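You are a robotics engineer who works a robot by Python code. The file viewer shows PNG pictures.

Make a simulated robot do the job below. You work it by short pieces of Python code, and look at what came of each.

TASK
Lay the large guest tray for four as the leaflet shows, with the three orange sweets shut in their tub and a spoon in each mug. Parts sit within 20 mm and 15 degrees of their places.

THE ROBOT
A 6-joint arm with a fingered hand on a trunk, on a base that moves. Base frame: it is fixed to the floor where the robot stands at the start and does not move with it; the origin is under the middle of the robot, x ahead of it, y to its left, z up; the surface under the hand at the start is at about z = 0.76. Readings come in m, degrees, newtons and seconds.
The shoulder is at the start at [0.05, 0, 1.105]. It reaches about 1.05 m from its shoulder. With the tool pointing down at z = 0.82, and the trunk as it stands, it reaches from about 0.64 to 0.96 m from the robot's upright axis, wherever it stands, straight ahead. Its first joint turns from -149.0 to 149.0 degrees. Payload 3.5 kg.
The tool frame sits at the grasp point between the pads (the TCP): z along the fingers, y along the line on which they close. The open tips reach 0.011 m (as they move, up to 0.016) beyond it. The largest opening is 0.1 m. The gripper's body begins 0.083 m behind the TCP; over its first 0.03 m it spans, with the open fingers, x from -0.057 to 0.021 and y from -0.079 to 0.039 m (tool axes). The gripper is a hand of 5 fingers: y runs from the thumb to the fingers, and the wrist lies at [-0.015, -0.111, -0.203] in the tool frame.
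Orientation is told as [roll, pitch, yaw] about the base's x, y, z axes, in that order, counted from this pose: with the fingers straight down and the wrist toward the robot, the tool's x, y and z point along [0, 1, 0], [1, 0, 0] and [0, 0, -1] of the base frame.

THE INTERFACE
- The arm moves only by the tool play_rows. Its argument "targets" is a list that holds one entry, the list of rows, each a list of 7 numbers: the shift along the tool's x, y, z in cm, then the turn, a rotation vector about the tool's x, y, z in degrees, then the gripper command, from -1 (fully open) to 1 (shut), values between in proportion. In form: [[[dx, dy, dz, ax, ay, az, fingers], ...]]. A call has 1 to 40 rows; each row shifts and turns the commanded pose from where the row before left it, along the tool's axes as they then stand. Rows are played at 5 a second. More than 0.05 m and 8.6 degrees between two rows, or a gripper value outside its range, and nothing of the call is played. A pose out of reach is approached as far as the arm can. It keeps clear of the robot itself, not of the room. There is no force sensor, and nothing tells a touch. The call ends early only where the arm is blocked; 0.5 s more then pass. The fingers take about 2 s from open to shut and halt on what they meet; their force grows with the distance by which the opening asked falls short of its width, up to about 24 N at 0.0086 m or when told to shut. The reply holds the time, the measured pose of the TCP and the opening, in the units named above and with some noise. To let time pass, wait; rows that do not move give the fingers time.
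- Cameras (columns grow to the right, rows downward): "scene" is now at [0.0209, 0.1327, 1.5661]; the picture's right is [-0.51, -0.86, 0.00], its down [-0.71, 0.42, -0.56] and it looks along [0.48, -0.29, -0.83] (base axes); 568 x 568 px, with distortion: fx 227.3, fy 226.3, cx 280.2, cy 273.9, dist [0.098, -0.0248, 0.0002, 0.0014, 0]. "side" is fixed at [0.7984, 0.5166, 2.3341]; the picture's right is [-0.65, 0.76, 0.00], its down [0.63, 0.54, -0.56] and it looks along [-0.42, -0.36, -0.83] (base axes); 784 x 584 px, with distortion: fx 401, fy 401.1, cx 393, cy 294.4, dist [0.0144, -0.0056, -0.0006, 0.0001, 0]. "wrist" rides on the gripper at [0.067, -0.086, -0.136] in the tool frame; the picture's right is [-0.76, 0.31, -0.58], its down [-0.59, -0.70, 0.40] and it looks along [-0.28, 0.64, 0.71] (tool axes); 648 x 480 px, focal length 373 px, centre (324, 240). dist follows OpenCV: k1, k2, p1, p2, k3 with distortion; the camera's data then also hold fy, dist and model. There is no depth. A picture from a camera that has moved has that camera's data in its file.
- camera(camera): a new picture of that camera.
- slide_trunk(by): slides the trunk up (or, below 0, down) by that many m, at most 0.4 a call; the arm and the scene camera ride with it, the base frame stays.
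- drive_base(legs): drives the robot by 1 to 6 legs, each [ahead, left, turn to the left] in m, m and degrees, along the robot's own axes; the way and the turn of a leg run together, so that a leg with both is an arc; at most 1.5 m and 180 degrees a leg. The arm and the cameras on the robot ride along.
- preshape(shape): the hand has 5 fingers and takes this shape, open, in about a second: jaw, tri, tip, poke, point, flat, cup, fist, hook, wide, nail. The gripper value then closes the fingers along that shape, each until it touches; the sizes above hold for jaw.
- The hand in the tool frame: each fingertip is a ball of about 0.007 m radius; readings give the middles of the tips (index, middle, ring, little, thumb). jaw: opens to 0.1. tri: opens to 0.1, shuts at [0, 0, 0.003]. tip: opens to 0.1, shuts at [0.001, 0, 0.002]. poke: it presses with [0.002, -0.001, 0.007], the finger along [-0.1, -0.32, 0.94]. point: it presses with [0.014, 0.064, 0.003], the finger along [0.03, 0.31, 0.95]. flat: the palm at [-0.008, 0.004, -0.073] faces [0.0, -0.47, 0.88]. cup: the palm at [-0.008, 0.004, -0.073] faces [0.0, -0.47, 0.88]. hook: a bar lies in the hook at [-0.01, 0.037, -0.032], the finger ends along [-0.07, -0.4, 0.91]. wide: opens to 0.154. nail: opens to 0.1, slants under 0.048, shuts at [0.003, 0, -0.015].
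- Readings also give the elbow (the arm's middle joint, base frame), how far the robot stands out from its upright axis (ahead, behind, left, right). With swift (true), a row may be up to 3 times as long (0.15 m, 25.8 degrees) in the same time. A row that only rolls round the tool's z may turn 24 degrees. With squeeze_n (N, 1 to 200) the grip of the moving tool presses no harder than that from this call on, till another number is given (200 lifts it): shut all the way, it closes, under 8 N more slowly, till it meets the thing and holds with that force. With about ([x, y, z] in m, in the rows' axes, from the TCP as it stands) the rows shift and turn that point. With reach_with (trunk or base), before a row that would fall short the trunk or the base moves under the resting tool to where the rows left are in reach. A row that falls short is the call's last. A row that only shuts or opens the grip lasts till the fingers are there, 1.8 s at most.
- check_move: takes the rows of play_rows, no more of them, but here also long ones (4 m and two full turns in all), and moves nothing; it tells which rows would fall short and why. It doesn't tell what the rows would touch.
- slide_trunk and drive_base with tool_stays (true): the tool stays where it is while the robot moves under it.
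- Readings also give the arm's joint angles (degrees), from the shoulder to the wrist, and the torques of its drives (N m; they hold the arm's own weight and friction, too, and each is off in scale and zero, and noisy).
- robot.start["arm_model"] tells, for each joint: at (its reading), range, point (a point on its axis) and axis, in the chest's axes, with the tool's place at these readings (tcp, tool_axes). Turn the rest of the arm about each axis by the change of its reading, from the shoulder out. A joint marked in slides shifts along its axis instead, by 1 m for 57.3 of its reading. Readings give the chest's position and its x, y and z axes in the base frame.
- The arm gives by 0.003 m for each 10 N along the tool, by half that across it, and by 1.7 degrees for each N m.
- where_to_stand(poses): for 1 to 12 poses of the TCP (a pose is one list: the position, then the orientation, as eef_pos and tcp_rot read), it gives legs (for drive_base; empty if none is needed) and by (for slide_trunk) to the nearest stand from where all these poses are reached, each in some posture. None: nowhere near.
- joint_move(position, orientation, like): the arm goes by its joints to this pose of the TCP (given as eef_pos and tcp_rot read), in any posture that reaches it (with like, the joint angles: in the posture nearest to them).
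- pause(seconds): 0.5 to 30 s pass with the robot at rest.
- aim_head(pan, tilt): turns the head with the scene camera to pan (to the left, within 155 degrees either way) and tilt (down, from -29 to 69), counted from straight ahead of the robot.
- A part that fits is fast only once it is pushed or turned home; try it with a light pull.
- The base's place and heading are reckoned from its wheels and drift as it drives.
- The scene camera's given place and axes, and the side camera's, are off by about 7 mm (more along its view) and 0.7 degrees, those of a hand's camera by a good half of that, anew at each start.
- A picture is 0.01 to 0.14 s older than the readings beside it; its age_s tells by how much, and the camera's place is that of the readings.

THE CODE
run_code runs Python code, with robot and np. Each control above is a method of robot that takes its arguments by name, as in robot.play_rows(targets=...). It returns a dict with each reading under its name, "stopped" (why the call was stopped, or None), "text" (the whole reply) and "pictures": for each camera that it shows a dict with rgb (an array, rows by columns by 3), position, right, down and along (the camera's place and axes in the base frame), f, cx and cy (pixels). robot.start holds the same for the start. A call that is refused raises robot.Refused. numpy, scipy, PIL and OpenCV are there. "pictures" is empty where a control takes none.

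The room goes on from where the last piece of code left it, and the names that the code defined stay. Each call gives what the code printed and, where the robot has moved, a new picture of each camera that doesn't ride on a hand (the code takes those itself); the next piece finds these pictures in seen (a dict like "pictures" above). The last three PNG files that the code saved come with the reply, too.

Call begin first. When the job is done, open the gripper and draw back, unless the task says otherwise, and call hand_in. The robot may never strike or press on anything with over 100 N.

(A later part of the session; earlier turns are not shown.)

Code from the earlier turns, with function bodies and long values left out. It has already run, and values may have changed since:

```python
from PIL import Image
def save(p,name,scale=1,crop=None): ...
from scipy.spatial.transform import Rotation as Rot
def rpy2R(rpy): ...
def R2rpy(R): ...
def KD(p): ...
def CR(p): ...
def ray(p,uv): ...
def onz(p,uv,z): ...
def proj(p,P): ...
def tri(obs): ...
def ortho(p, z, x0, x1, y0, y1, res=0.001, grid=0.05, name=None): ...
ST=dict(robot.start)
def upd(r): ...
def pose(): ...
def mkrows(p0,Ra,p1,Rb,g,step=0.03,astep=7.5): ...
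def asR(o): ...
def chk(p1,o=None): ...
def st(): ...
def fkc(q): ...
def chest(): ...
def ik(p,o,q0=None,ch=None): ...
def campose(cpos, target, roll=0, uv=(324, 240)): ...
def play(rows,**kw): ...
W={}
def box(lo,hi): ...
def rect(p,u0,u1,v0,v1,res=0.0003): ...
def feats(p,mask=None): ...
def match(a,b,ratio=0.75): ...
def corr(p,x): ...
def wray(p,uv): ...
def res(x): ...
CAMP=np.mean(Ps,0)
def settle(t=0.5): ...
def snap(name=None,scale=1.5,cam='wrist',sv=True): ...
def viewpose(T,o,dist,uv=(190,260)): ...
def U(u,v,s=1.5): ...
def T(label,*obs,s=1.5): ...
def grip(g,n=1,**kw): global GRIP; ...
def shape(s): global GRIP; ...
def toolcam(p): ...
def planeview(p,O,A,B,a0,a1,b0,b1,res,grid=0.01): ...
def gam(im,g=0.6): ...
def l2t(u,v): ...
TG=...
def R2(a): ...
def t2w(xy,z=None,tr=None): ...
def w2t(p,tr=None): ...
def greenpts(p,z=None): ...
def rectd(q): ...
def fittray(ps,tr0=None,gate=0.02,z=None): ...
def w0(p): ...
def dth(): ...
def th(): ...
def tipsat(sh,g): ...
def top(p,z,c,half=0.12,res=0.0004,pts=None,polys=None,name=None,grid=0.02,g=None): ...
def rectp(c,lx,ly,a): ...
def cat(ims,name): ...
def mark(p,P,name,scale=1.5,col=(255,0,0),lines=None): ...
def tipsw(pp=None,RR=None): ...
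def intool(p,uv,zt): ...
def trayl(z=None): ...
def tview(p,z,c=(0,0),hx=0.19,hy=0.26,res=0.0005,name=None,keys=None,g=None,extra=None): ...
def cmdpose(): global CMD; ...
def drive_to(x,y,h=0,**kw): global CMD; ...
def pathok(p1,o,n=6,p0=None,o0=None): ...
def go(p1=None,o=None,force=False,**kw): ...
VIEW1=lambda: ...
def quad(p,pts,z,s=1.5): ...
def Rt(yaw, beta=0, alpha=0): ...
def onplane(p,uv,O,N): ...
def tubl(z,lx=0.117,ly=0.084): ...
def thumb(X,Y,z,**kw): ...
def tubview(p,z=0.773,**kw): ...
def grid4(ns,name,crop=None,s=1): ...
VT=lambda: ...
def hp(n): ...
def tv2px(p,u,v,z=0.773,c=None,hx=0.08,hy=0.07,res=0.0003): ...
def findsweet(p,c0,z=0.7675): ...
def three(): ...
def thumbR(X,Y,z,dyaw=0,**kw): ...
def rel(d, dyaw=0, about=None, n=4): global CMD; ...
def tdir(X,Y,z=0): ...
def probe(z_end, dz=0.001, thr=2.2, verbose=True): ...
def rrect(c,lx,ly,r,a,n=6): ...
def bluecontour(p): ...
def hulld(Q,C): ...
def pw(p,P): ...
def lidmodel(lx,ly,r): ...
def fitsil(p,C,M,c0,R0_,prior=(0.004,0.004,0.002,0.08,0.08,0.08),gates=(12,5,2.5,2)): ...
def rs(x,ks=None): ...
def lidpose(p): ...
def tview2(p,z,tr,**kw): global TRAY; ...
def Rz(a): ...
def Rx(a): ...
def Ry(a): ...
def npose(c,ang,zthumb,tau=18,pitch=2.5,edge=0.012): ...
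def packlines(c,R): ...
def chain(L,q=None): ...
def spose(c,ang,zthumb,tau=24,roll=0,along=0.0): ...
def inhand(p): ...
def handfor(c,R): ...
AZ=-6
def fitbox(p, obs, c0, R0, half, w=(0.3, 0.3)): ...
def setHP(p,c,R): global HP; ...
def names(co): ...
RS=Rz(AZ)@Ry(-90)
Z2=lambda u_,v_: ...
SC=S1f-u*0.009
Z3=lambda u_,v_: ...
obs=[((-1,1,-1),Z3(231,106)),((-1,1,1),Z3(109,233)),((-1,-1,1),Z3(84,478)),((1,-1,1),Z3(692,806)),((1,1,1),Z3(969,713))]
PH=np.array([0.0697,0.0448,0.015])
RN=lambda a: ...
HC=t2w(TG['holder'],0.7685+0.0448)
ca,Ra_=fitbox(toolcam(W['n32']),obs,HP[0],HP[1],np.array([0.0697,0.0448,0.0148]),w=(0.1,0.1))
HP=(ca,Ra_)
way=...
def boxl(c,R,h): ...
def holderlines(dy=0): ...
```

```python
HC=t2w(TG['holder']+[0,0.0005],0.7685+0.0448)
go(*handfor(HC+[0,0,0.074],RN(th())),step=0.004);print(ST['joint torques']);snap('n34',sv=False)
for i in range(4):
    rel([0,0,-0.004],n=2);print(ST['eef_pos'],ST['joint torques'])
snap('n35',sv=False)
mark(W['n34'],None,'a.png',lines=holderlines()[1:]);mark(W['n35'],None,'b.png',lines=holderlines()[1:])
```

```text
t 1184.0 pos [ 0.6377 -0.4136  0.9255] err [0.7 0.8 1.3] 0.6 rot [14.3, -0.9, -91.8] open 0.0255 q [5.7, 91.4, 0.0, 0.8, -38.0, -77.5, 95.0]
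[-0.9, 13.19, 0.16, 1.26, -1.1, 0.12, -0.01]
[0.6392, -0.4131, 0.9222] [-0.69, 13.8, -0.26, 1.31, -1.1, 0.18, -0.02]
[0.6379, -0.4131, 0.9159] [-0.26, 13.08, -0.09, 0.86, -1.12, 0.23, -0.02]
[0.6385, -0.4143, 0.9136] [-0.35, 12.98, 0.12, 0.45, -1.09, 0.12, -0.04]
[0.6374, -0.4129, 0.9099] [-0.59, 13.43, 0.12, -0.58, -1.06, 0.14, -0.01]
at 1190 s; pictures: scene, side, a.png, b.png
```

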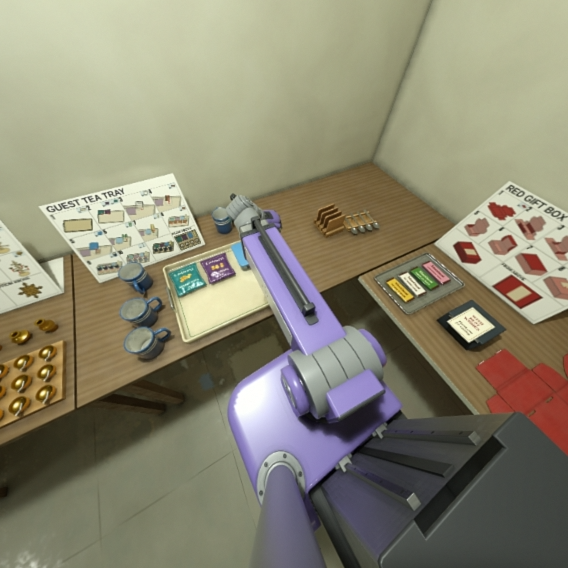

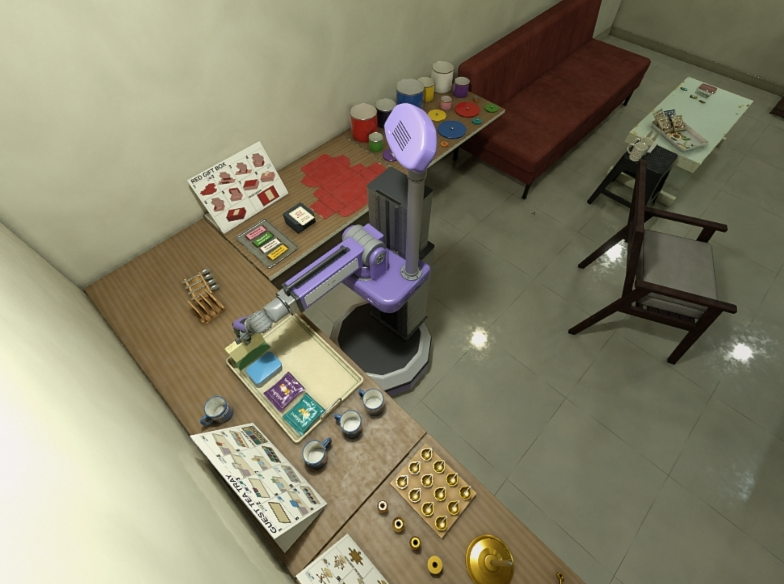

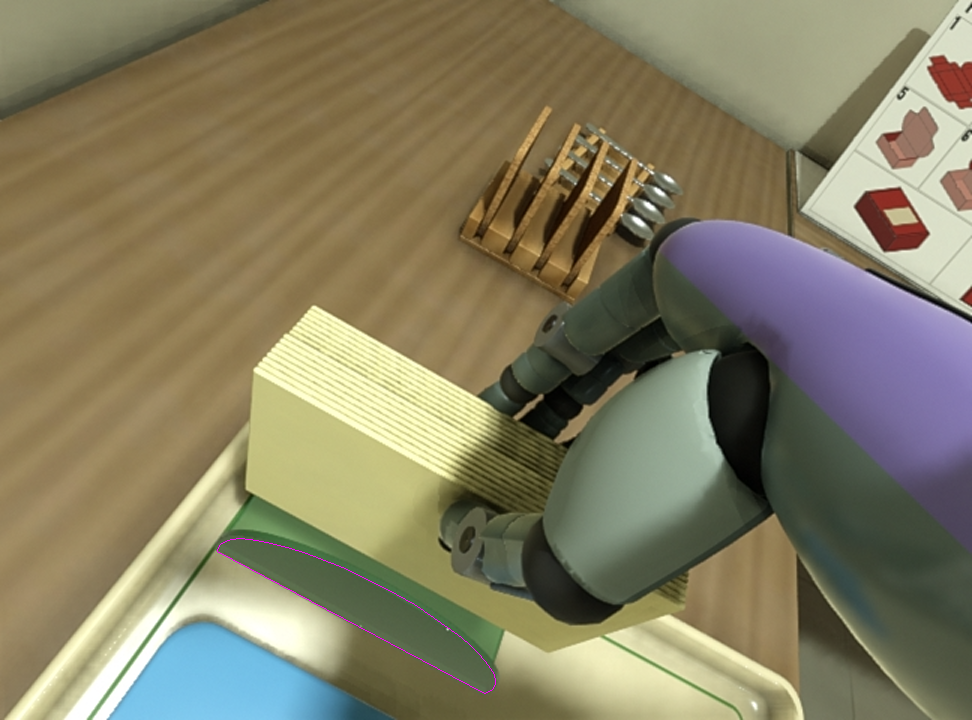

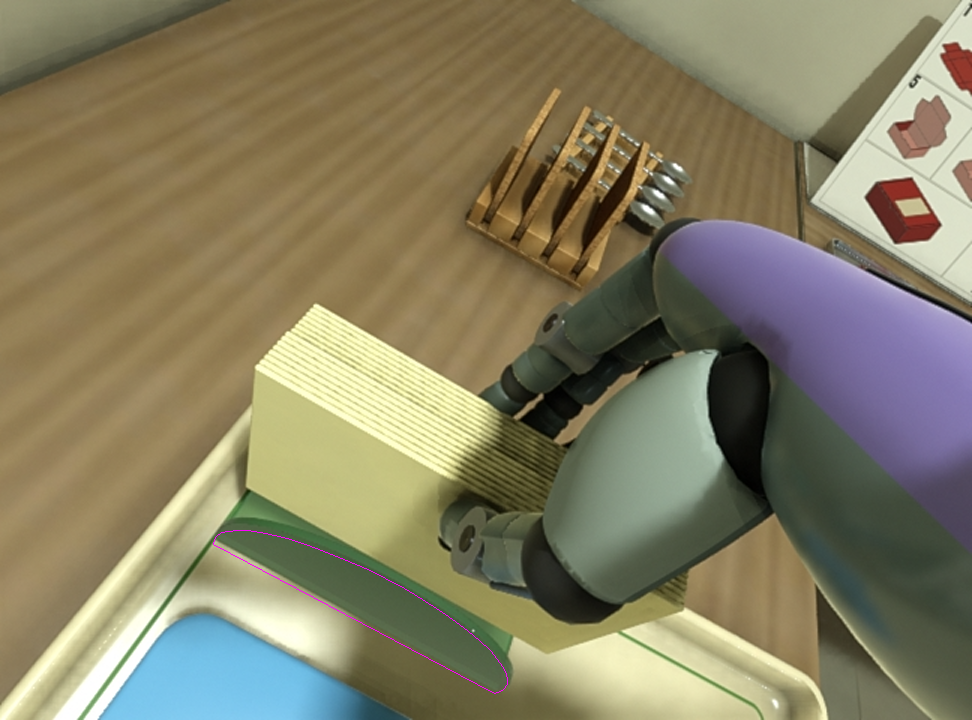

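```python
for i in range(4):
    rel([0,0,-0.0125],n=4);print(ST['eef_pos'],ST['joint torques'])
snap('n36',sv=False)
z0=cmdpose()[0][2];print(z0,handfor(HC,RN(th()))[0])
z=probe(z0-0.012,0.001,thr=1.2);print(z0-z);print(tipsw().round(4))
snap('n37',sv=False)
mark(W['n36'],None,'a.png',lines=holderlines()[1:]);mark(W['n37'],None,'b.png',lines=holderlines()[1:])
```

```text
[0.6366, -0.4141, 0.8967] [-0.76, 13.09, -0.19, -0.7, -1.12, 0.18, 0.0]
[0.6378, -0.4144, 0.8855] [-0.36, 13.25, -0.38, -2.23, -1.07, 0.16, 0.05]
[0.6365, -0.4135, 0.872] [-0.76, 13.45, 0.17, -2.8, -1.2, 0.2, 0.01]
[0.637, -0.414, 0.8599] [-0.5, 13.21, 0.04, -4.3, -1.06, 0.17, -0.01]
0.8586193344845363 [ 0.637  -0.4144  0.8502]
0.8576 0.8592 13.36 | 0.8566 0.8592 13.06 | 0.8556 0.8578 13.34 | 0.8546 0.8562 12.67 | 0.8536 0.8548 12.44 | 0.8526 0.855 11.95 | 0.8516 0.8547 11.12 | 
0.007000000000000006
[[ 0.642  -0.4338  0.8528]
 [ 0.625  -0.4321  0.849 ]
 [ 0.6092 -0.4311  0.8472]
 [ 0.5909 -0.4313  0.8553]
 [ 0.638  -0.3905  0.8516]]
at 1204 s; pictures: scene, side, a.png, b.png
```

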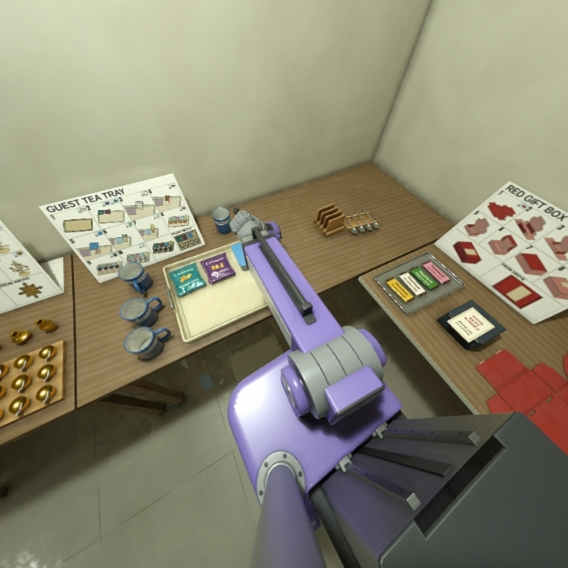

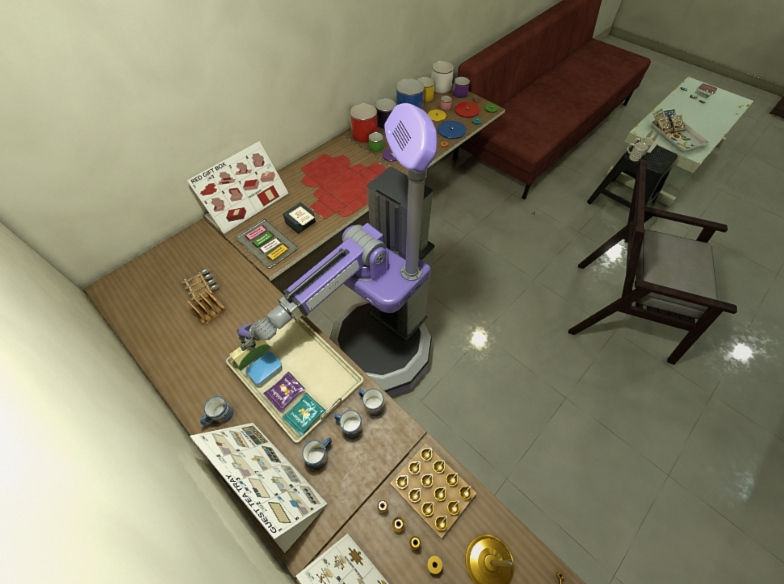

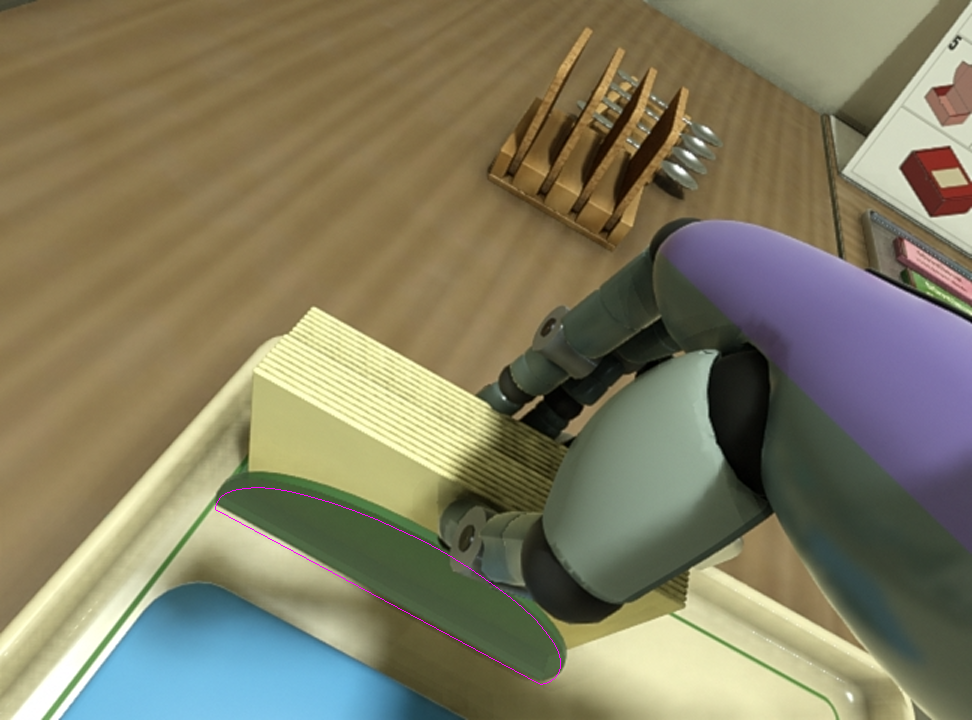

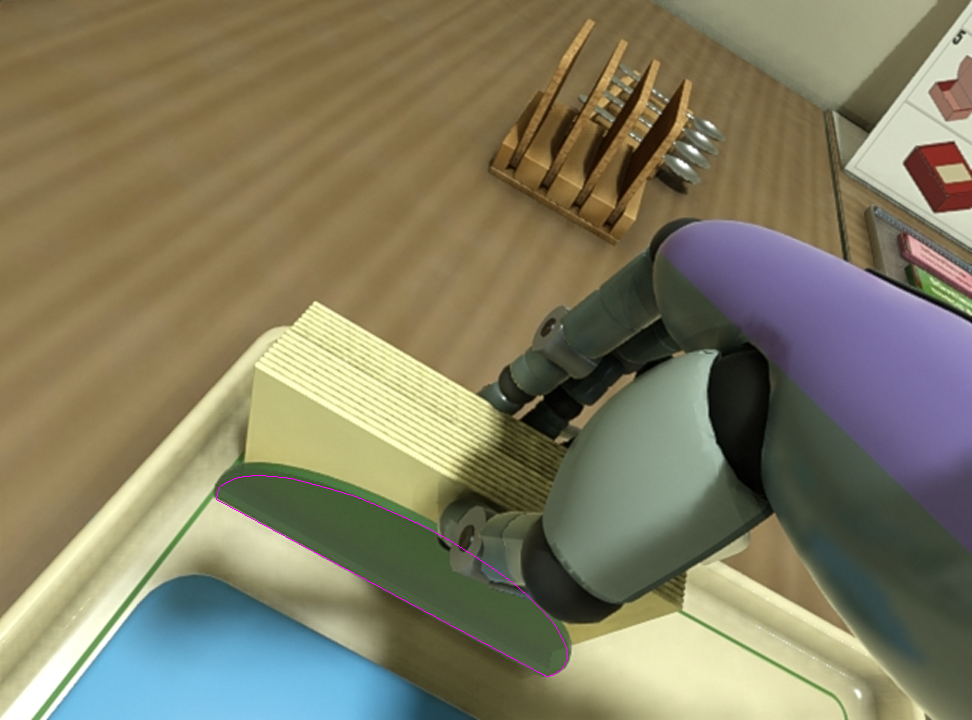

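```python
rel([0,0,0.0025],n=2)
grip(0.35,n=2,squeeze_n=3);grip(0.0,n=2,squeeze_n=200);st();snap('n38',sv=False)
p,R_=cmdpose();go(p+[0,0,0.06],R_,step=0.01)
go([0.66,-0.42,0.97],[0,10,-45]);snap('n39')
go([0.66,-0.44,0.97],[0,20,-80]);snap('n40',sv=False)
a=tview(W['n39'],0.861,c=(0.08,-0.17),hx=0.11,hy=0.08,res=0.0003,keys=['holder'])
b=tview(W['n40'],0.861,c=(0.08,-0.17),hx=0.11,hy=0.08,res=0.0003,keys=['holder'])
c=tview(W['n39'],0.7655,c=(0.08,-0.17),hx=0.11,hy=0.08,res=0.0003,keys=['holder'])
Image.fromarray(np.hstack([a,b,c])).save('v.png')
```

```text
t 1208.8 pos [0.6363, -0.4133, 0.8551] rot [14.3, -0.9, -91.8] open 0.0476 q [5.6, 83.3, 0.0, 0.9, -39.4, -71.2, 100.4] base [0.0332, -0.2531, 0.6] trunk [-0.6, 0.11]
t 1210.9 pos [ 0.6366 -0.415   0.9149] err [-0.6 -0.8  0.8] 0.4 rot [14.3, -0.9, -91.8] open 0.0476 q [5.7, 90.2, 0.0, 0.6, -38.1, -76.5, 95.9]
t 1213.3 pos [ 0.659  -0.4193  0.9719] err [-1.   0.7  1.9] 0.3 rot [-0.3, 9.9, -45.2] open 0.048 q [14.2, 99.3, 0.0, 3.0, -14.2, -76.2, 32.0]
t 1215.3 pos [ 0.661  -0.4399  0.9695] err [ 1.   0.1 -0.5] 0.2 rot [0.1, 20.1, -79.8] open 0.048 q [16.2, 99.4, 0.0, 5.9, -15.0, -91.7, 62.7]
at 1215 s; pictures: scene, side, n39.png, v.png
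```

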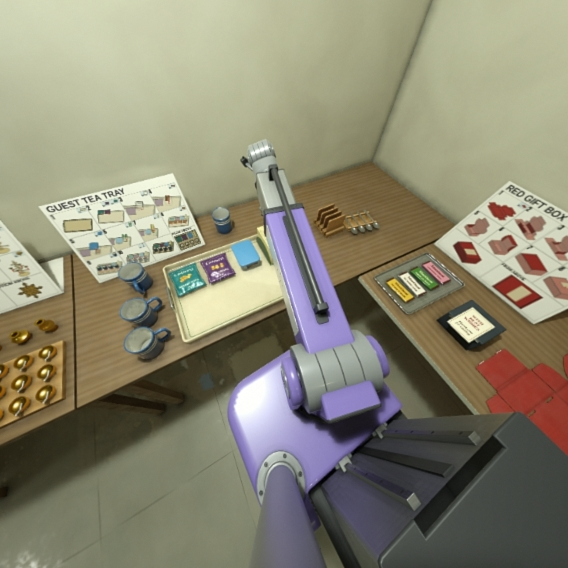

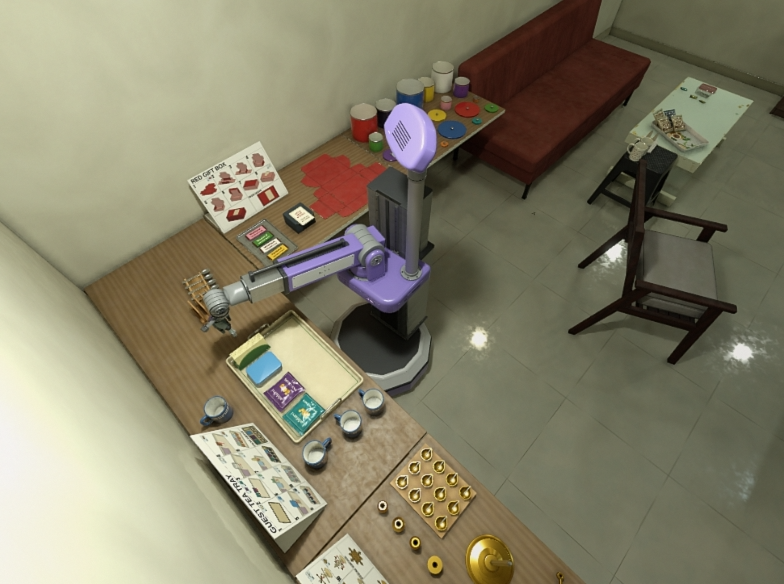

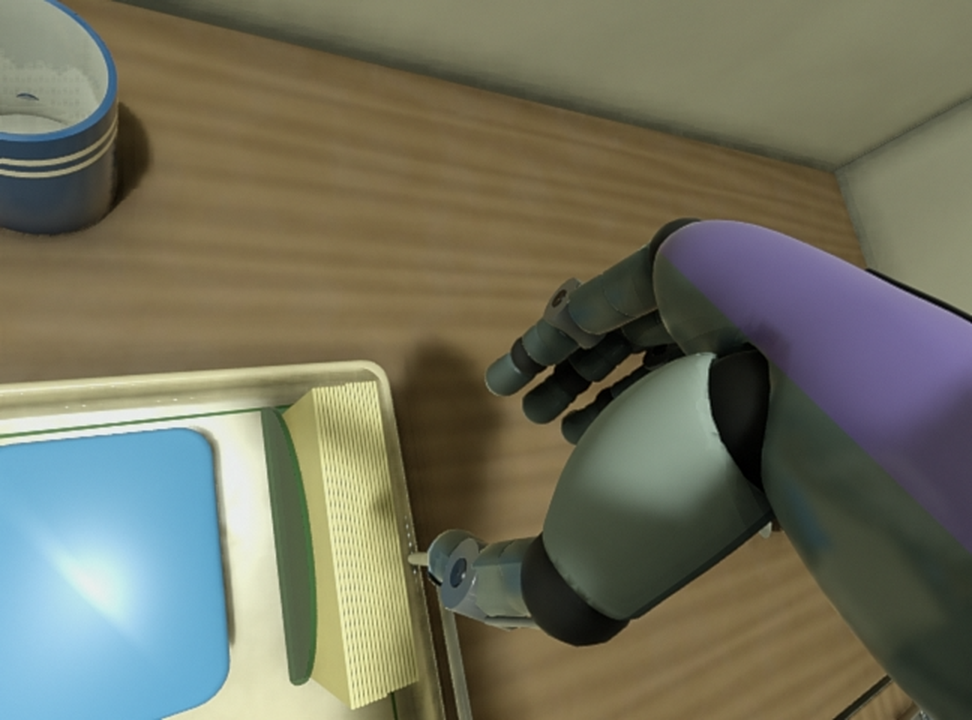

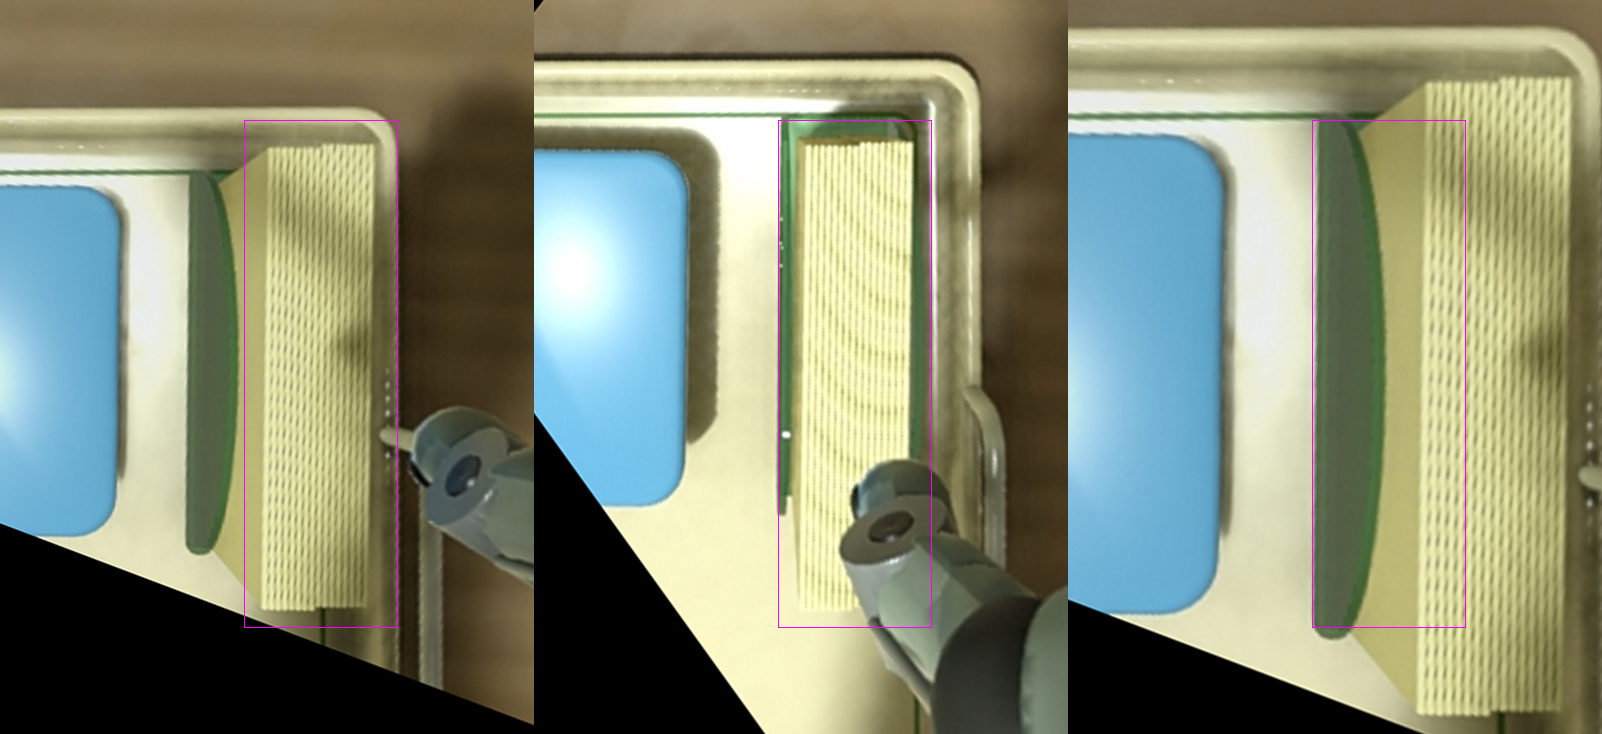

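```python
def chain(L,q=None,dbase=(0,0)):
    q=np.array(ST['joint angles'] if q is None else q,float);pa,Ra=None,None
    cc,CC=chest();ch=(cc+np.r_[dbase,0],CC)
    for p,R_ in L:
        p=np.array(p,float);R_=asR(R_);worst=0;m6=999
        if pa is None: q,e=ik(p,R_,q,ch);worst=e
        else:
            rv=Rot.from_matrix(Ra.T@R_).as_rotvec()
            for s in np.linspace(0,1,9)[1:]:
                q,e=ik(pa+(p-pa)*s,Ra@Rot.from_rotvec(rv*s).as_matrix(),q,ch);worst=max(worst,e);m6=min(m6,abs(q[5]))
        pa,Ra=p,R_
        print(p.round(3),q.round(0),'err',round(worst,2),'min|q6|',round(m6),'wrist',(p+R_@[-0.015,-0.111,-0.203]).round(3),'cam',(p+R_@CAMP).round(3))
    return q
for xc in (0.587,0.669):
  chain([([0.5,-0.5,0.95],Rt(-45,0)),([0.5,-0.68,0.93],Rt(-60,40)),([xc-0.04,-0.735,0.86],Rt(-92,80.5)),([xc,-0.735,0.833],Rt(-92,80.5)),([xc-0.03,-0.735,0.89],Rt(-92,80.5)),([0.5,-0.62,0.93],Rt(-60,40)),([0.48,-0.45,0.93],Rt(-4,-9.5)),(t2w(TG['c1'],0.85),Rt(-4,-9.5)),(t2w(TG['c1'],0.775),Rt(-4,-9.5)),(t2w(TG['c3'],0.775),Rt(-4,-9.5)),(t2w(TG['c4'],0.775),Rt(-4,-9.5))],q=[16,95,0,5,-15,-70,40],dbase=(-0.2,0));print()
```

```text
[ 0.5  -0.5   0.95] [ 19.  95.   0.   4. -18. -62.  30.] err 0.0 min|q6| 999 wrist [ 0.411 -0.432  1.153] cam [ 0.484 -0.386  1.087]
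[ 0.5  -0.68  0.93] [ 43.  87.   0.   7.  28. -41.  18.] err 0.0 min|q6| 41 wrist [ 0.322 -0.655  1.076] cam [ 0.424 -0.618  1.079]
[ 0.547 -0.735  0.86 ] [ 40.  69.   0.   9. 164. -13. -80.] err 1.77 min|q6| 7 wrist [ 0.348 -0.617  0.879] cam [ 0.427 -0.639  0.951]
[ 0.587 -0.735  0.833] [ 39.  68.   0.  11. 164. -13. -80.] err 2.7 min|q6| 13 wrist [ 0.388 -0.617  0.852] cam [ 0.467 -0.639  0.924]
[ 0.557 -0.735  0.89 ] [ 40.  72.   0.   9. 164. -10. -80.] err 2.58 min|q6| 10 wrist [ 0.358 -0.617  0.909] cam [ 0.437 -0.639  0.981]
[ 0.5  -0.62  0.93] [ 38.  87.   0.   4.  24. -39.  24.] err 0.0 min|q6| 5 wrist [ 0.322 -0.595  1.076] cam [ 0.424 -0.558  1.079]
[ 0.48 -0.45  0.93] [ 20.  93.   0.   2.   2. -55. -19.] err 0.0 min|q6| 41 wrist [ 0.371 -0.424  1.133] cam [ 0.395 -0.353  1.053]
[ 0.514 -0.046  0.85 ] [-24.  85.   0.   5. -28. -57.  35.] err 0.0 min|q6| 53 wrist [ 0.405 -0.019  1.053] cam [0.429 0.051 0.973]
[ 0.514 -0.046  0.775] [-24.  77.   0.   6. -31. -51.  39.] err 0.0 min|q6| 51 wrist [ 0.405 -0.019  0.978] cam [0.429 0.051 0.898]
[ 0.498 -0.269  0.775] [ -1.  76.   0.   2. -17. -40.  12.] err 0.0 min|q6| 40 wrist [ 0.388 -0.242  0.978] cam [ 0.413 -0.171  0.898]
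[ 0.49  -0.38   0.775] [ 12.  76.   0.   2.  -5. -38.  -8.] err 0.0 min|q6| 38 wrist [ 0.381 -0.354  0.978] cam [ 0.405 -0.283  0.898]

[ 0.5  -0.5   0.95] [ 19.  95.   0.   4. -18. -62.  30.] err 0.0 min|q6| 999 wrist [ 0.411 -0.432  1.153] cam [ 0.484 -0.386  1.087]
[ 0.5  -0.68  0.93] [ 43.  87.   0.   7.  28. -41.  18.] err 0.0 min|q6| 41 wrist [ 0.322 -0.655  1.076] cam [ 0.424 -0.618  1.079]
[ 0.629 -0.735  0.86 ] [ 37.  72.   0.  12. 164. -10. -80.] err 3.19 min|q6| 4 wrist [ 0.43  -0.617  0.879] cam [ 0.509 -0.639  0.951]
[ 0.669 -0.735  0.833] [ 36.  71.   0.  15. 164. -10. -80.] err 4.02 min|q6| 10 wrist [ 0.47  -0.617  0.852] cam [ 0.549 -0.639  0.924]
[ 0.639 -0.735  0.89 ] [ 36.  74.   0.  12. 164.  -7. -80.] err 3.91 min|q6| 7 wrist [ 0.44  -0.617  0.909] cam [ 0.519 -0.639  0.981]
[ 0.5  -0.62  0.93] [ 38.  87.   0.   4.  24. -39.  24.] err 1.19 min|q6| 2 wrist [ 0.322 -0.595  1.076] cam [ 0.424 -0.558  1.079]
[ 0.48 -0.45  0.93] [ 20.  93.   0.   2.   2. -55. -19.] err 0.0 min|q6| 41 wrist [ 0.371 -0.424  1.133] cam [ 0.395 -0.353  1.053]
[ 0.514 -0.046  0.85 ] [-24.  85.   0.   5. -28. -57.  35.] err 0.0 min|q6| 53 wrist [ 0.405 -0.019  1.053] cam [0.429 0.051 0.973]
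[ 0.514 -0.046  0.775] [-24.  77.   0.   6. -31. -51.  39.] err 0.0 min|q6| 51 wrist [ 0.405 -0.019  0.978] cam [0.429 0.051 0.898]
[ 0.498 -0.269  0.775] [ -1.  76.   0.   2. -17. -40.  12.] err 0.0 min|q6| 40 wrist [ 0.388 -0.242  0.978] cam [ 0.413 -0.171  0.898]
[ 0.49  -0.38   0.775] [ 12.  76.   0.   2.  -5. -38.  -8.] err 0.0 min|q6| 38 wrist [ 0.381 -0.354  0.978] cam [ 0.405 -0.283  0.898]
at 1215 s; pictures: none, as the robot has not moved
```

```python
def chain(L,q=None,dbase=(0,0,0),vb=True):
    q=np.array(ST['joint angles'] if q is None else q,float);pa,Ra=None,None
    cc,CC=chest();ch=(cc+np.array(dbase),CC);W_=0
    for p,R_ in L:
        p=np.array(p,float);R_=asR(R_);worst=0;m6=999
        if pa is None: q,e=ik(p,R_,q,ch);worst=e
        else:
            rv=Rot.from_matrix(Ra.T@R_).as_rotvec()
            for s in np.linspace(0,1,9)[1:]:
                q,e=ik(pa+(p-pa)*s,Ra@Rot.from_rotvec(rv*s).as_matrix(),q,ch);worst=max(worst,e);m6=min(m6,abs(q[5]))
        pa,Ra=p,R_;W_=max(W_,worst)
        if vb: print(p.round(3),q.round(0),'err',round(worst,2),'min|q6|',round(m6),'wrist',(p+R_@[-0.015,-0.111,-0.203]).round(3),'cam',(p+R_@CAMP).round(3))
    return W_
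for xc in (0.587,0.669):
  chain([([0.5,-0.5,0.95],Rt(-45,0)),([0.5,-0.68,0.93],Rt(-70,45)),([xc-0.04,-0.735,0.86],Rt(-92,77)),([xc,-0.735,0.833],Rt(-92,77)),([xc-0.03,-0.735,0.89],Rt(-92,77)),([0.5,-0.62,0.93],Rt(-60,40)),([0.48,-0.45,0.93],Rt(-4,-13)),(t2w(TG['c1'],0.85),Rt(-4,-13)),(t2w(TG['c1'],0.775),Rt(-4,-13)),(t2w(TG['c2'],0.775),Rt(-4,-13)),(t2w(TG['c4'],0.775),Rt(-4,-13))],q=[16,95,0,5,-15,-70,40],dbase=(-0.193,0.173,-0.12));print()
```

```text
[ 0.5  -0.5   0.95] [ 35. 105.   0.  10.  -7. -69.  11.] err 0.0 min|q6| 999 wrist [ 0.411 -0.432  1.153] cam [ 0.484 -0.386  1.087]
[ 0.5  -0.68  0.93] [ 53.  96.   0.  12.  29. -47.  24.] err 0.0 min|q6| 47 wrist [ 0.317 -0.628  1.063] cam [ 0.424 -0.61   1.076]
[ 0.547 -0.735  0.86 ] [ 50.  82.   0.  13.  73. -10.   7.] err 0.0 min|q6| 10 wrist [ 0.35  -0.617  0.891] cam [ 0.433 -0.64   0.958]
[ 0.587 -0.735  0.833] [48. 81.  0. 15. 82. -7. -1.] err 0.0 min|q6| 7 wrist [ 0.39  -0.617  0.864] cam [ 0.473 -0.64   0.931]
[ 0.557 -0.735  0.89 ] [ 49.  85.   0.  13.  60. -10.  21.] err 0.0 min|q6| 8 wrist [ 0.36  -0.617  0.921] cam [ 0.443 -0.64   0.988]
[ 0.5  -0.62  0.93] [ 51.  98.   0.  11.  30. -54.  16.] err 0.0 min|q6| 16 wrist [ 0.322 -0.595  1.076] cam [ 0.424 -0.558  1.079]
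[ 0.48 -0.45  0.93] [ 35. 104.   0.   7.   9. -66. -36.] err 0.0 min|q6| 56 wrist [ 0.371 -0.411  1.131] cam [ 0.396 -0.346  1.047]
[ 0.514 -0.046  0.85 ] [ -8.  97.   0.   2. -20. -63.  11.] err 0.0 min|q6| 63 wrist [ 0.406 -0.007  1.051] cam [0.43  0.059 0.967]
[ 0.514 -0.046  0.775] [ -8.  89.   0.   2. -22. -56.  15.] err 0.0 min|q6| 56 wrist [ 0.406 -0.007  0.976] cam [0.43  0.059 0.892]
[ 0.506 -0.157  0.775] [  5.  89.   0.   2. -13. -52.   0.] err 0.0 min|q6| 52 wrist [ 0.398 -0.119  0.976] cam [ 0.422 -0.053  0.892]
[ 0.49  -0.38   0.775] [ 29.  89.   0.   4.   6. -51. -31.] err 0.0 min|q6| 50 wrist [ 0.381 -0.342  0.976] cam [ 0.406 -0.276  0.892]

[ 0.5  -0.5   0.95] [ 35. 105.   0.  10.  -7. -69.  11.] err 0.0 min|q6| 999 wrist [ 0.411 -0.432  1.153] cam [ 0.484 -0.386  1.087]
[ 0.5  -0.68  0.93] [ 53.  96.   0.  12.  29. -47.  24.] err 0.0 min|q6| 47 wrist [ 0.317 -0.628  1.063] cam [ 0.424 -0.61   1.076]
[ 0.629 -0.735  0.86 ] [45. 83.  0. 16. 56. -6. 25.] err 0.0 min|q6| 6 wrist [ 0.432 -0.617  0.891] cam [ 0.515 -0.64   0.958]
[ 0.669 -0.735  0.833] [43. 81.  0. 18. 61. -3. 20.] err 0.0 min|q6| 3 wrist [ 0.472 -0.617  0.864] cam [ 0.555 -0.64   0.931]
[ 0.639 -0.735  0.89 ] [45. 85.  0. 17. 39. -7. 43.] err 0.0 min|q6| 4 wrist [ 0.442 -0.617  0.921] cam [ 0.525 -0.64   0.988]
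[ 0.5  -0.62  0.93] [ 51.  98.   0.  11.  30. -54.  16.] err 0.0 min|q6| 13 wrist [ 0.322 -0.595  1.076] cam [ 0.424 -0.558  1.079]
[ 0.48 -0.45  0.93] [ 35. 104.   0.   7.   9. -66. -36.] err 0.0 min|q6| 56 wrist [ 0.371 -0.411  1.131] cam [ 0.396 -0.346  1.047]
[ 0.514 -0.046  0.85 ] [ -8.  97.   0.   2. -20. -63.  11.] err 0.0 min|q6| 63 wrist [ 0.406 -0.007  1.051] cam [0.43  0.059 0.967]
[ 0.514 -0.046  0.775] [ -8.  89.   0.   2. -22. -56.  15.] err 0.0 min|q6| 56 wrist [ 0.406 -0.007  0.976] cam [0.43  0.059 0.892]
[ 0.506 -0.157  0.775] [  5.  89.   0.   2. -13. -52.   0.] err 0.0 min|q6| 52 wrist [ 0.398 -0.119  0.976] cam [ 0.422 -0.053  0.892]
[ 0.49  -0.38   0.775] [ 29.  89.   0.   4.   6. -51. -31.] err 0.0 min|q6| 50 wrist [ 0.381 -0.342  0.976] cam [ 0.406 -0.276  0.892]
at 1215 s; pictures: none, as the robot has not moved
```

```python
for dz in (-0.25,-0.35):
 for xc in (0.587,0.669):
  chain([([0.5,-0.68,0.93],Rt(-70,45)),([xc,-0.735,0.833],Rt(-92,77)),([xc-0.03,-0.735,0.89],Rt(-92,77)),([0.48,-0.45,0.93],Rt(-4,-13)),(t2w(TG['c2'],0.775),Rt(-4,-13))],q=[50,95,0,12,30,-50,20],dbase=(-0.173,0.173,dz));print()
print({k:v for k,v in ST.items() if k not in('fingertips',)})
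```

```text
in|q6| 12 wrist [ 0.442 -0.617  0.921] cam [ 0.525 -0.64   0.988]
[ 0.48 -0.45  0.93] [ 36. 116.   0.   9.  10. -78. -35.] err 0.0 min|q6| 23 wrist [ 0.371 -0.411  1.131] cam [ 0.396 -0.346  1.047]
[ 0.506 -0.157  0.775] [  5. 104.   0.   1. -11. -67.  -4.] err 0.0 min|q6| 67 wrist [ 0.398 -0.119  0.976] cam [ 0.422 -0.053  0.892]

[ 0.5  -0.68  0.93] [ 54. 114.   0.  15.  24. -64.  32.] err 0.0 min|q6| 999 wrist [ 0.317 -0.628  1.063] cam [ 0.424 -0.61   1.076]
[ 0.587 -0.735  0.833] [ 49.  99.   0.  14.  24. -21.  58.] err 0.0 min|q6| 21 wrist [ 0.39  -0.617  0.864] cam [ 0.473 -0.64   0.931]
[ 0.557 -0.735  0.89 ] [ 51. 103.   0.  14.  24. -26.  58.] err 0.0 min|q6| 21 wrist [ 0.36  -0.617  0.921] cam [ 0.443 -0.64   0.988]
[ 0.48 -0.45  0.93] [ 36. 124.   0.  11.   9. -86. -34.] err 0.0 min|q6| 33 wrist [ 0.371 -0.411  1.131] cam [ 0.396 -0.346  1.047]
[ 0.506 -0.157  0.775] [  5. 114.   0.   3. -10. -77.  -6.] err 0.0 min|q6| 77 wrist [ 0.398 -0.119  0.976] cam [ 0.422 -0.053  0.892]

[ 0.5  -0.68  0.93] [ 54. 114.   0.  15.  24. -64.  32.] err 0.0 min|q6| 999 wrist [ 0.317 -0.628  1.063] cam [ 0.424 -0.61   1.076]
[ 0.669 -0.735  0.833] [ 44.  98.   0.  17.  12. -19.  70.] err 0.0 min|q6| 19 wrist [ 0.472 -0.617  0.864] cam [ 0.555 -0.64   0.931]
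[ 0.639 -0.735  0.89 ] [ 46. 102.   0.  17.  14. -23.  68.] err 0.0 min|q6| 19 wrist [ 0.442 -0.617  0.921] cam [ 0.525 -0.64   0.988]
[ 0.48 -0.45  0.93] [ 36. 124.   0.  11.   9. -86. -34.] err 0.0 min|q6| 30 wrist [ 0.371 -0.411  1.131] cam [ 0.396 -0.346  1.047]
[ 0.506 -0.157  0.775] [  5. 114.   0.   3. -10. -77.  -6.] err 0.0 min|q6| 77 wrist [ 0.398 -0.119  0.976] cam [ 0.422 -0.053  0.892]

{'stopped': None, 'text': 'time: 1215.3\neef_pos: [0.661, -0.4399, 0.9695]\ntcp_rot: [0.1, 20.1, -79.8]\nopening: 0.048\nshape: jaw\nfingertips: [[0.0061, 0.0321, 0.003], [-0.0117, 0.0316, 0.0033], [-0.0276, 0.0327, 0.0011], [-0.0433, 0.034, -0.0132], [-0.0001, -0.0329, 0.0024]]\njoint angles: [16.2, 99.4, 0.0, 5.9, -15.0, -91.7, 62.7]\njoint torques: [-0.7, 14.74, -0.2, 6.52, -0.44, 0.19, -0.08]\nelbow: [0.5461, -0.3826, 1.1845]\ntrunk travel left (down, up): [-0.6, 0.11]\nrobot x, y, heading: [0.0332, -0.2531, 0.6]\nstands out: [0.701, 0.319, 0.312, 0.31]\nchest position: [0.0352, -0.2536, 1.1052]\nchest axes: [[1.0, 0.0092, -0.0007], [-0.0092, 1.0, -0.0002], [0.0007, 0.0002, 1.0]]\nhead pan, tilt: [-30.8, 55.9]', 'time': 1215.3, 'eef_pos': [0.661, -0.4399, 0.9695], 'tcp_rot': [0.1, 20.1, -79.8], 'opening': 0.048, 'shape': 'jaw', 'joint angles': [16.2, 99.4, 0.0, 5.9, -15.0, -91.7, 62.7], 'joint torques': [-0.7, 14.74, -0.2, 6.52, -0.44, 0.19, -0.08], 'elbow': [0.5461, -0.3826, 1.1845], 'trunk travel left (down, up)': [-0.6, 0.11], 'robot x, y, heading': [0.0332, -0.2531, 0.6], 'stands out': [0.701, 0.319, 0.312, 0.31], 'chest position': [0.0352, -0.2536, 1.1052], 'chest axes': [[1.0, 0.0092, -0.0007], [-0.0092, 1.0, -0.0002], [0.0007, 0.0002, 1.0]], 'head pan, tilt': [-30.8, 55.9], 'pictures': {'scene': {'position': array([0.0209, 0.1327, 1.5661]), 'right': array([-0.5117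, -0.8592,  0.001 ]), 'down': array([-0.7118,  0.4233, -0.5605]), 'along': array([ 0.4811, -0.2875, -0.8282]), 'f': 227.3, 'cx': 280.2, 'cy': 273.9, 'fy': 226.3, 'dist': array([ 0.098 , -0.0248,  0.0002,  0.0014,  0.    ]), 'model': 'radial', 'age_s': 0.044, 'rgb': array([[[192, 197, 167],
        [193, 198, 168],
        [194, 199, 168],
        ...,
        [191, 194, 158],
        [192, 194, 159],
        [191, 194, 159]],

       [[194, 198, 168],
        [193, 198, 168],
        [192, 197, 167],
        ...,
        [192, 194, 159],
        [194, 196, 161],
        [193, 195, 161]],

       [[192, 195, 166],
        [194, 198, 168],
        [193, 198, 168],
        ...,
        [192, 195, 161],
        [191, 194, 160],
        [192, 195, 161]],

       ...,

       [[127, 128, 108],
        [127, 129, 107],
        [129, 131, 109],
        ...,
        [ 66,  69,  65],
        [ 66,  68,  64],
        [ 65,  68,  64]],

       [[129, 130, 110],
        [129, 131, 110],
        [128, 130, 109],
        ...,
        [ 66,  69,  65],
        [ 66,  69,  65],
        [ 65,  68,  64]],

       [[129, 129, 107],
        [128, 130, 108],
        [127, 131, 109],
        ...,
        [ 66,  69,  65],
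        [ 65,  69,  65],
        [ 63,  68,  63]]], shape=(568, 568, 3), dtype=uint8)}, 'wrist': {'position': array([0.5248, 0.1759, 1.189 ]), 'right': array([ 0.3097, -0.7565,  0.576 ]), 'down': array([-0.7048, -0.5893, -0.3949]), 'along': array([ 0.6382, -0.2837, -0.7157]), 'f': 373.0, 'cx': 324.0, 'cy': 240.0, 'age_s': 0.047, 'rgb': array([[[192, 196, 177],
        [193, 199, 178],
        [194, 200, 178],
        ...,
        [180, 185, 157],
        [181, 186, 157],
        [182, 186, 158]],

       [[194, 199, 180],
        [193, 198, 178],
        [195, 201, 180],
        ...,
        [179, 183, 155],
        [183, 188, 159],
        [182, 186, 158]],

       [[195, 200, 180],
        [195, 201, 180],
        [196, 201, 180],
        ...,
        [180, 185, 156],
        [180, 185, 157],
        [182, 186, 158]],

       ...,

       [[142, 138, 119],
        [135, 130, 111],
        [131, 125, 106],
        ...,
        [ 29,  33,  25],
        [ 28,  33,  26],
        [ 31,  35,  29]],

       [[137, 133, 113],
        [131, 126, 107],
        [128, 122, 103],
        ...,
        [ 29,  33,  25],
        [ 28,  33,  26],
        [ 28,  33,  26]],

       [[133, 129, 109],
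        [130, 125, 104],
        [125, 119,  99],
        ...,
        [ 28,  32,  25],
        [ 29,  32,  26],
        [ 29,  33,  27]]], shape=(480, 648, 3), dtype=uint8)}, 'side': {'position': array([0.7984, 0.5166, 2.3341]), 'right': array([-0.6478,  0.7618,  0.    ]), 'down': array([ 0.633 ,  0.5383, -0.5564]), 'along': array([-0.4239, -0.3605, -0.8309]), 'f': 401.0, 'cx': 393.0, 'cy': 294.4, 'fy': 401.1, 'dist': array([ 0.0144, -0.0056, -0.0006,  0.0001,  0.    ]), 'model': 'radial', 'age_s': 0.059, 'rgb': array([[[206, 208, 173],
        [207, 208, 173],
        [208, 208, 174],
        ...,
        [107, 106,  80],
        [109, 109,  84],
        [107, 108,  83]],

       [[207, 208, 174],
        [206, 207, 173],
        [207, 208, 174],
        ...,
        [107, 107,  81],
        [106, 106,  81],
        [107, 108,  83]],

       [[207, 208, 174],
        [206, 207, 173],
        [206, 207, 174],
        ...,
        [106, 106,  80],
        [106, 106,  81],
        [106, 107,  81]],

       ...,

       [[245, 243, 231],
        [245, 243, 231],
        [245, 243, 230],
        ...,
        [ 97,  97,  78],
        [ 98,  98,  78],
        [ 97,  97,  77]],

       [[244, 242, 231],
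        [245, 243, 232],
        [245, 243, 231],
        ...,
        [ 98,  99,  79],
        [ 98,  99,  79],
        [ 97,  97,  79]],

       [[244, 242, 231],
        [244, 243, 232],
        [245, 244, 232],
        ...,
        [ 97,  98,  78],
        [ 97,  98,  79],
        [ 97,  97,  78]]], shape=(584, 784, 3), dtype=uint8)}}, 'arm_model': {'at': [-11.64, 108.29, 0.0, 0.23, -7.32, -72.18, 11.6], 'range': [[-147.0, 147.0], [38.0, 138.0], [0.0, 0.0], [0.0, 19.0], [-164.0, 164.0], [-115.0, 115.0], [-172.0, 172.0]], 'point': [[0.0495, -0.0009, -0.1297], [0.0494, -0.001, 0.0003], [0.3841, 0.0679, 0.1136], [0.4064, 0.0725, 0.1211], [0.4064, 0.0725, 0.1211], [0.4994, 0.0916, 0.1525], [0.5384, 0.0916, 0.1005]], 'axis': [[0.0005, 0.0009, -1.0], [0.2017, -0.9794, -0.0008], [0.0, 0.0, 0.0], [0.9298, 0.1913, 0.3145], [0.9298, 0.1913, 0.3145], [0.1608, -0.9796, 0.1203], [0.5997, 0.0002, -0.8003]], 'slides': [False, False, False, True, False, False, False], 'tcp': [0.6101, 0.1066, -0.0507], 'tool_axes': [[0.0, 1.0, 0.0003], [1.0, 0.0, -0.0027], [-0.0027, 0.0003, -1.0]]}, "joints allow a turn about the tool's z of": [40.0, -110.0], 'out of reach, approached as far as the arm can': 'row 1 (row 1: joint 3 at its end (1 is at the shoulder); short by 0.011 m and 2.0 degrees)'}
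at 1215 s; pictures: none, as the robot has not moved
```

```python
go([0.66,-0.44,1.0],Rt(-45,0))
drive_to(-0.14,-0.08,0)
r=upd(robot.slide_trunk(by=-0.35,tool_stays=True));settle();CMD=None;st();print(r['stopped'])
upd(robot.aim_head(pan=-35,tilt=40));CMD=None
```

```text
t 1217.4 pos [ 0.6606 -0.4396  1.0004] err [0.6 0.4 0.4] 0.3 rot [0.3, -0.1, -45.1] open 0.048 q [14.2, 101.1, 0.0, 1.6, -19.4, -69.3, 33.2]
t 1220.0 pos [0.4823, -0.2689, 0.9993] rot [0.3, -0.1, -45.7] open 0.048 q [14.2, 101.1, 0.0, 1.6, -19.4, -69.3, 33.2] base [-0.1418, -0.0727, -0.3] trunk [-0.6, 0.11]
t 1226.3 pos [0.4826, -0.2693, 1.0004] rot [0.3, -0.1, -45.7] open 0.048 q [14.2, 131.9, 0.0, 10.9, -18.3, -98.6, 23.3] base [-0.1418, -0.0727, -0.3] trunk [-0.25, 0.46]
None
at 1227 s; pictures: scene, side
```

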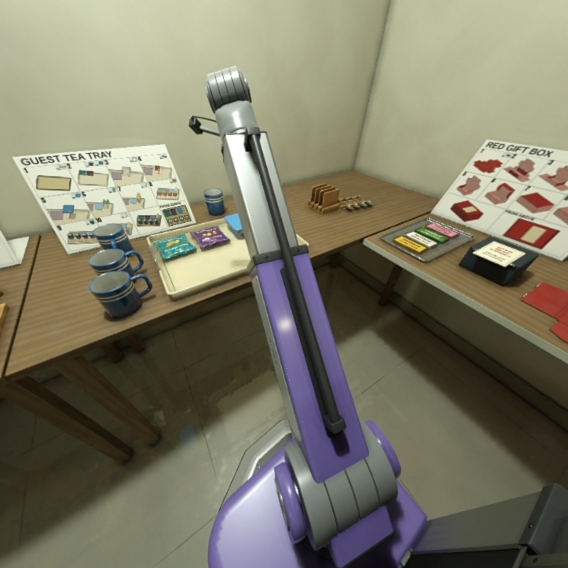

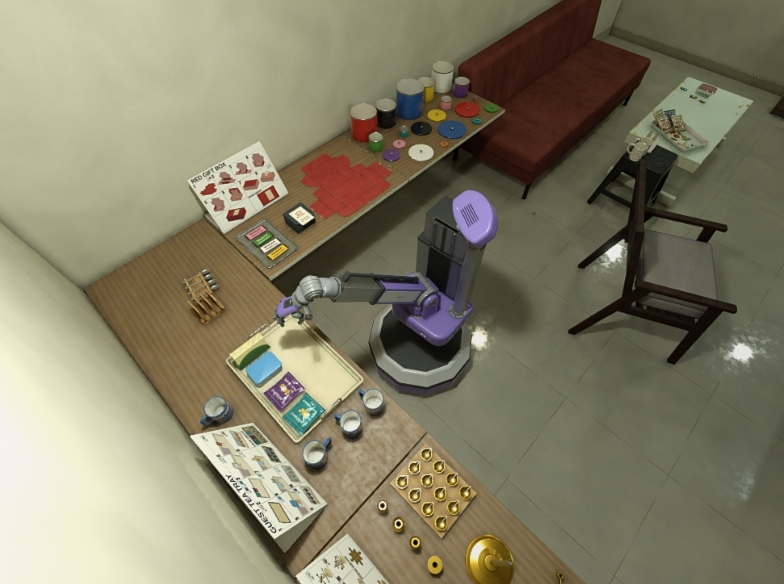

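```python
shape('tri')
views={'t1':([0.46,-0.30,0.95],[0,25,-45]),'t2':([0.47,-0.18,0.95],[0,25,-30])}
for k,(p,o) in views.items(): print(k,ik(p,o))
for k,(p,o) in views.items(): go(p,o);snap(k,sv=False)
tr=fittray([W['t1'],W['t2']]);fittray(W['t1']);fittray(W['t2'])
RC=np.array([0.62,-0.73,0.82])
for o,d in [([0,0,-45],0.26),([0,-15,-70],0.25),([0,10,-30],0.26),([0,-40,-60],0.25)]:
    p,R_=viewpose(RC,o,d,uv=(200,230));print(o,p,ik(p,R_))
grid4(['t1','t2'],'a.png')
```

```text
t1 (array([  22.6002,  126.5527,    0.    ,   13.3804,   -5.0286, -115.    ,   19.7208]), np.float64(0.18794592339806038))
t2 (array([  11.1177,  127.6407,    0.    ,   12.1517,   -4.2675, -115.    ,   16.5147]), np.float64(0.7004130223761031))
Traceback (most recent call last):
  File "code135", line 4, in <module>
    for k,(p,o) in views.items(): go(p,o);snap(k,sv=False)
                                  ~~^^^^^
  File "code31", line 7, in go
    if max(e)>0.12 and not force: raise RuntimeError('path not reachable %s %s'%(e,q))
                                  ^^^^^^^^^^^^^^^^^^^^^^^^^^^^^^^^^^^^^^^^^^^^^^^^^^^^
RuntimeError: path not reachable [0.0, 0.19] [  23.  127.    0.   13.   -5. -115.   20.]
at 1228 s; pictures: scene, side
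```

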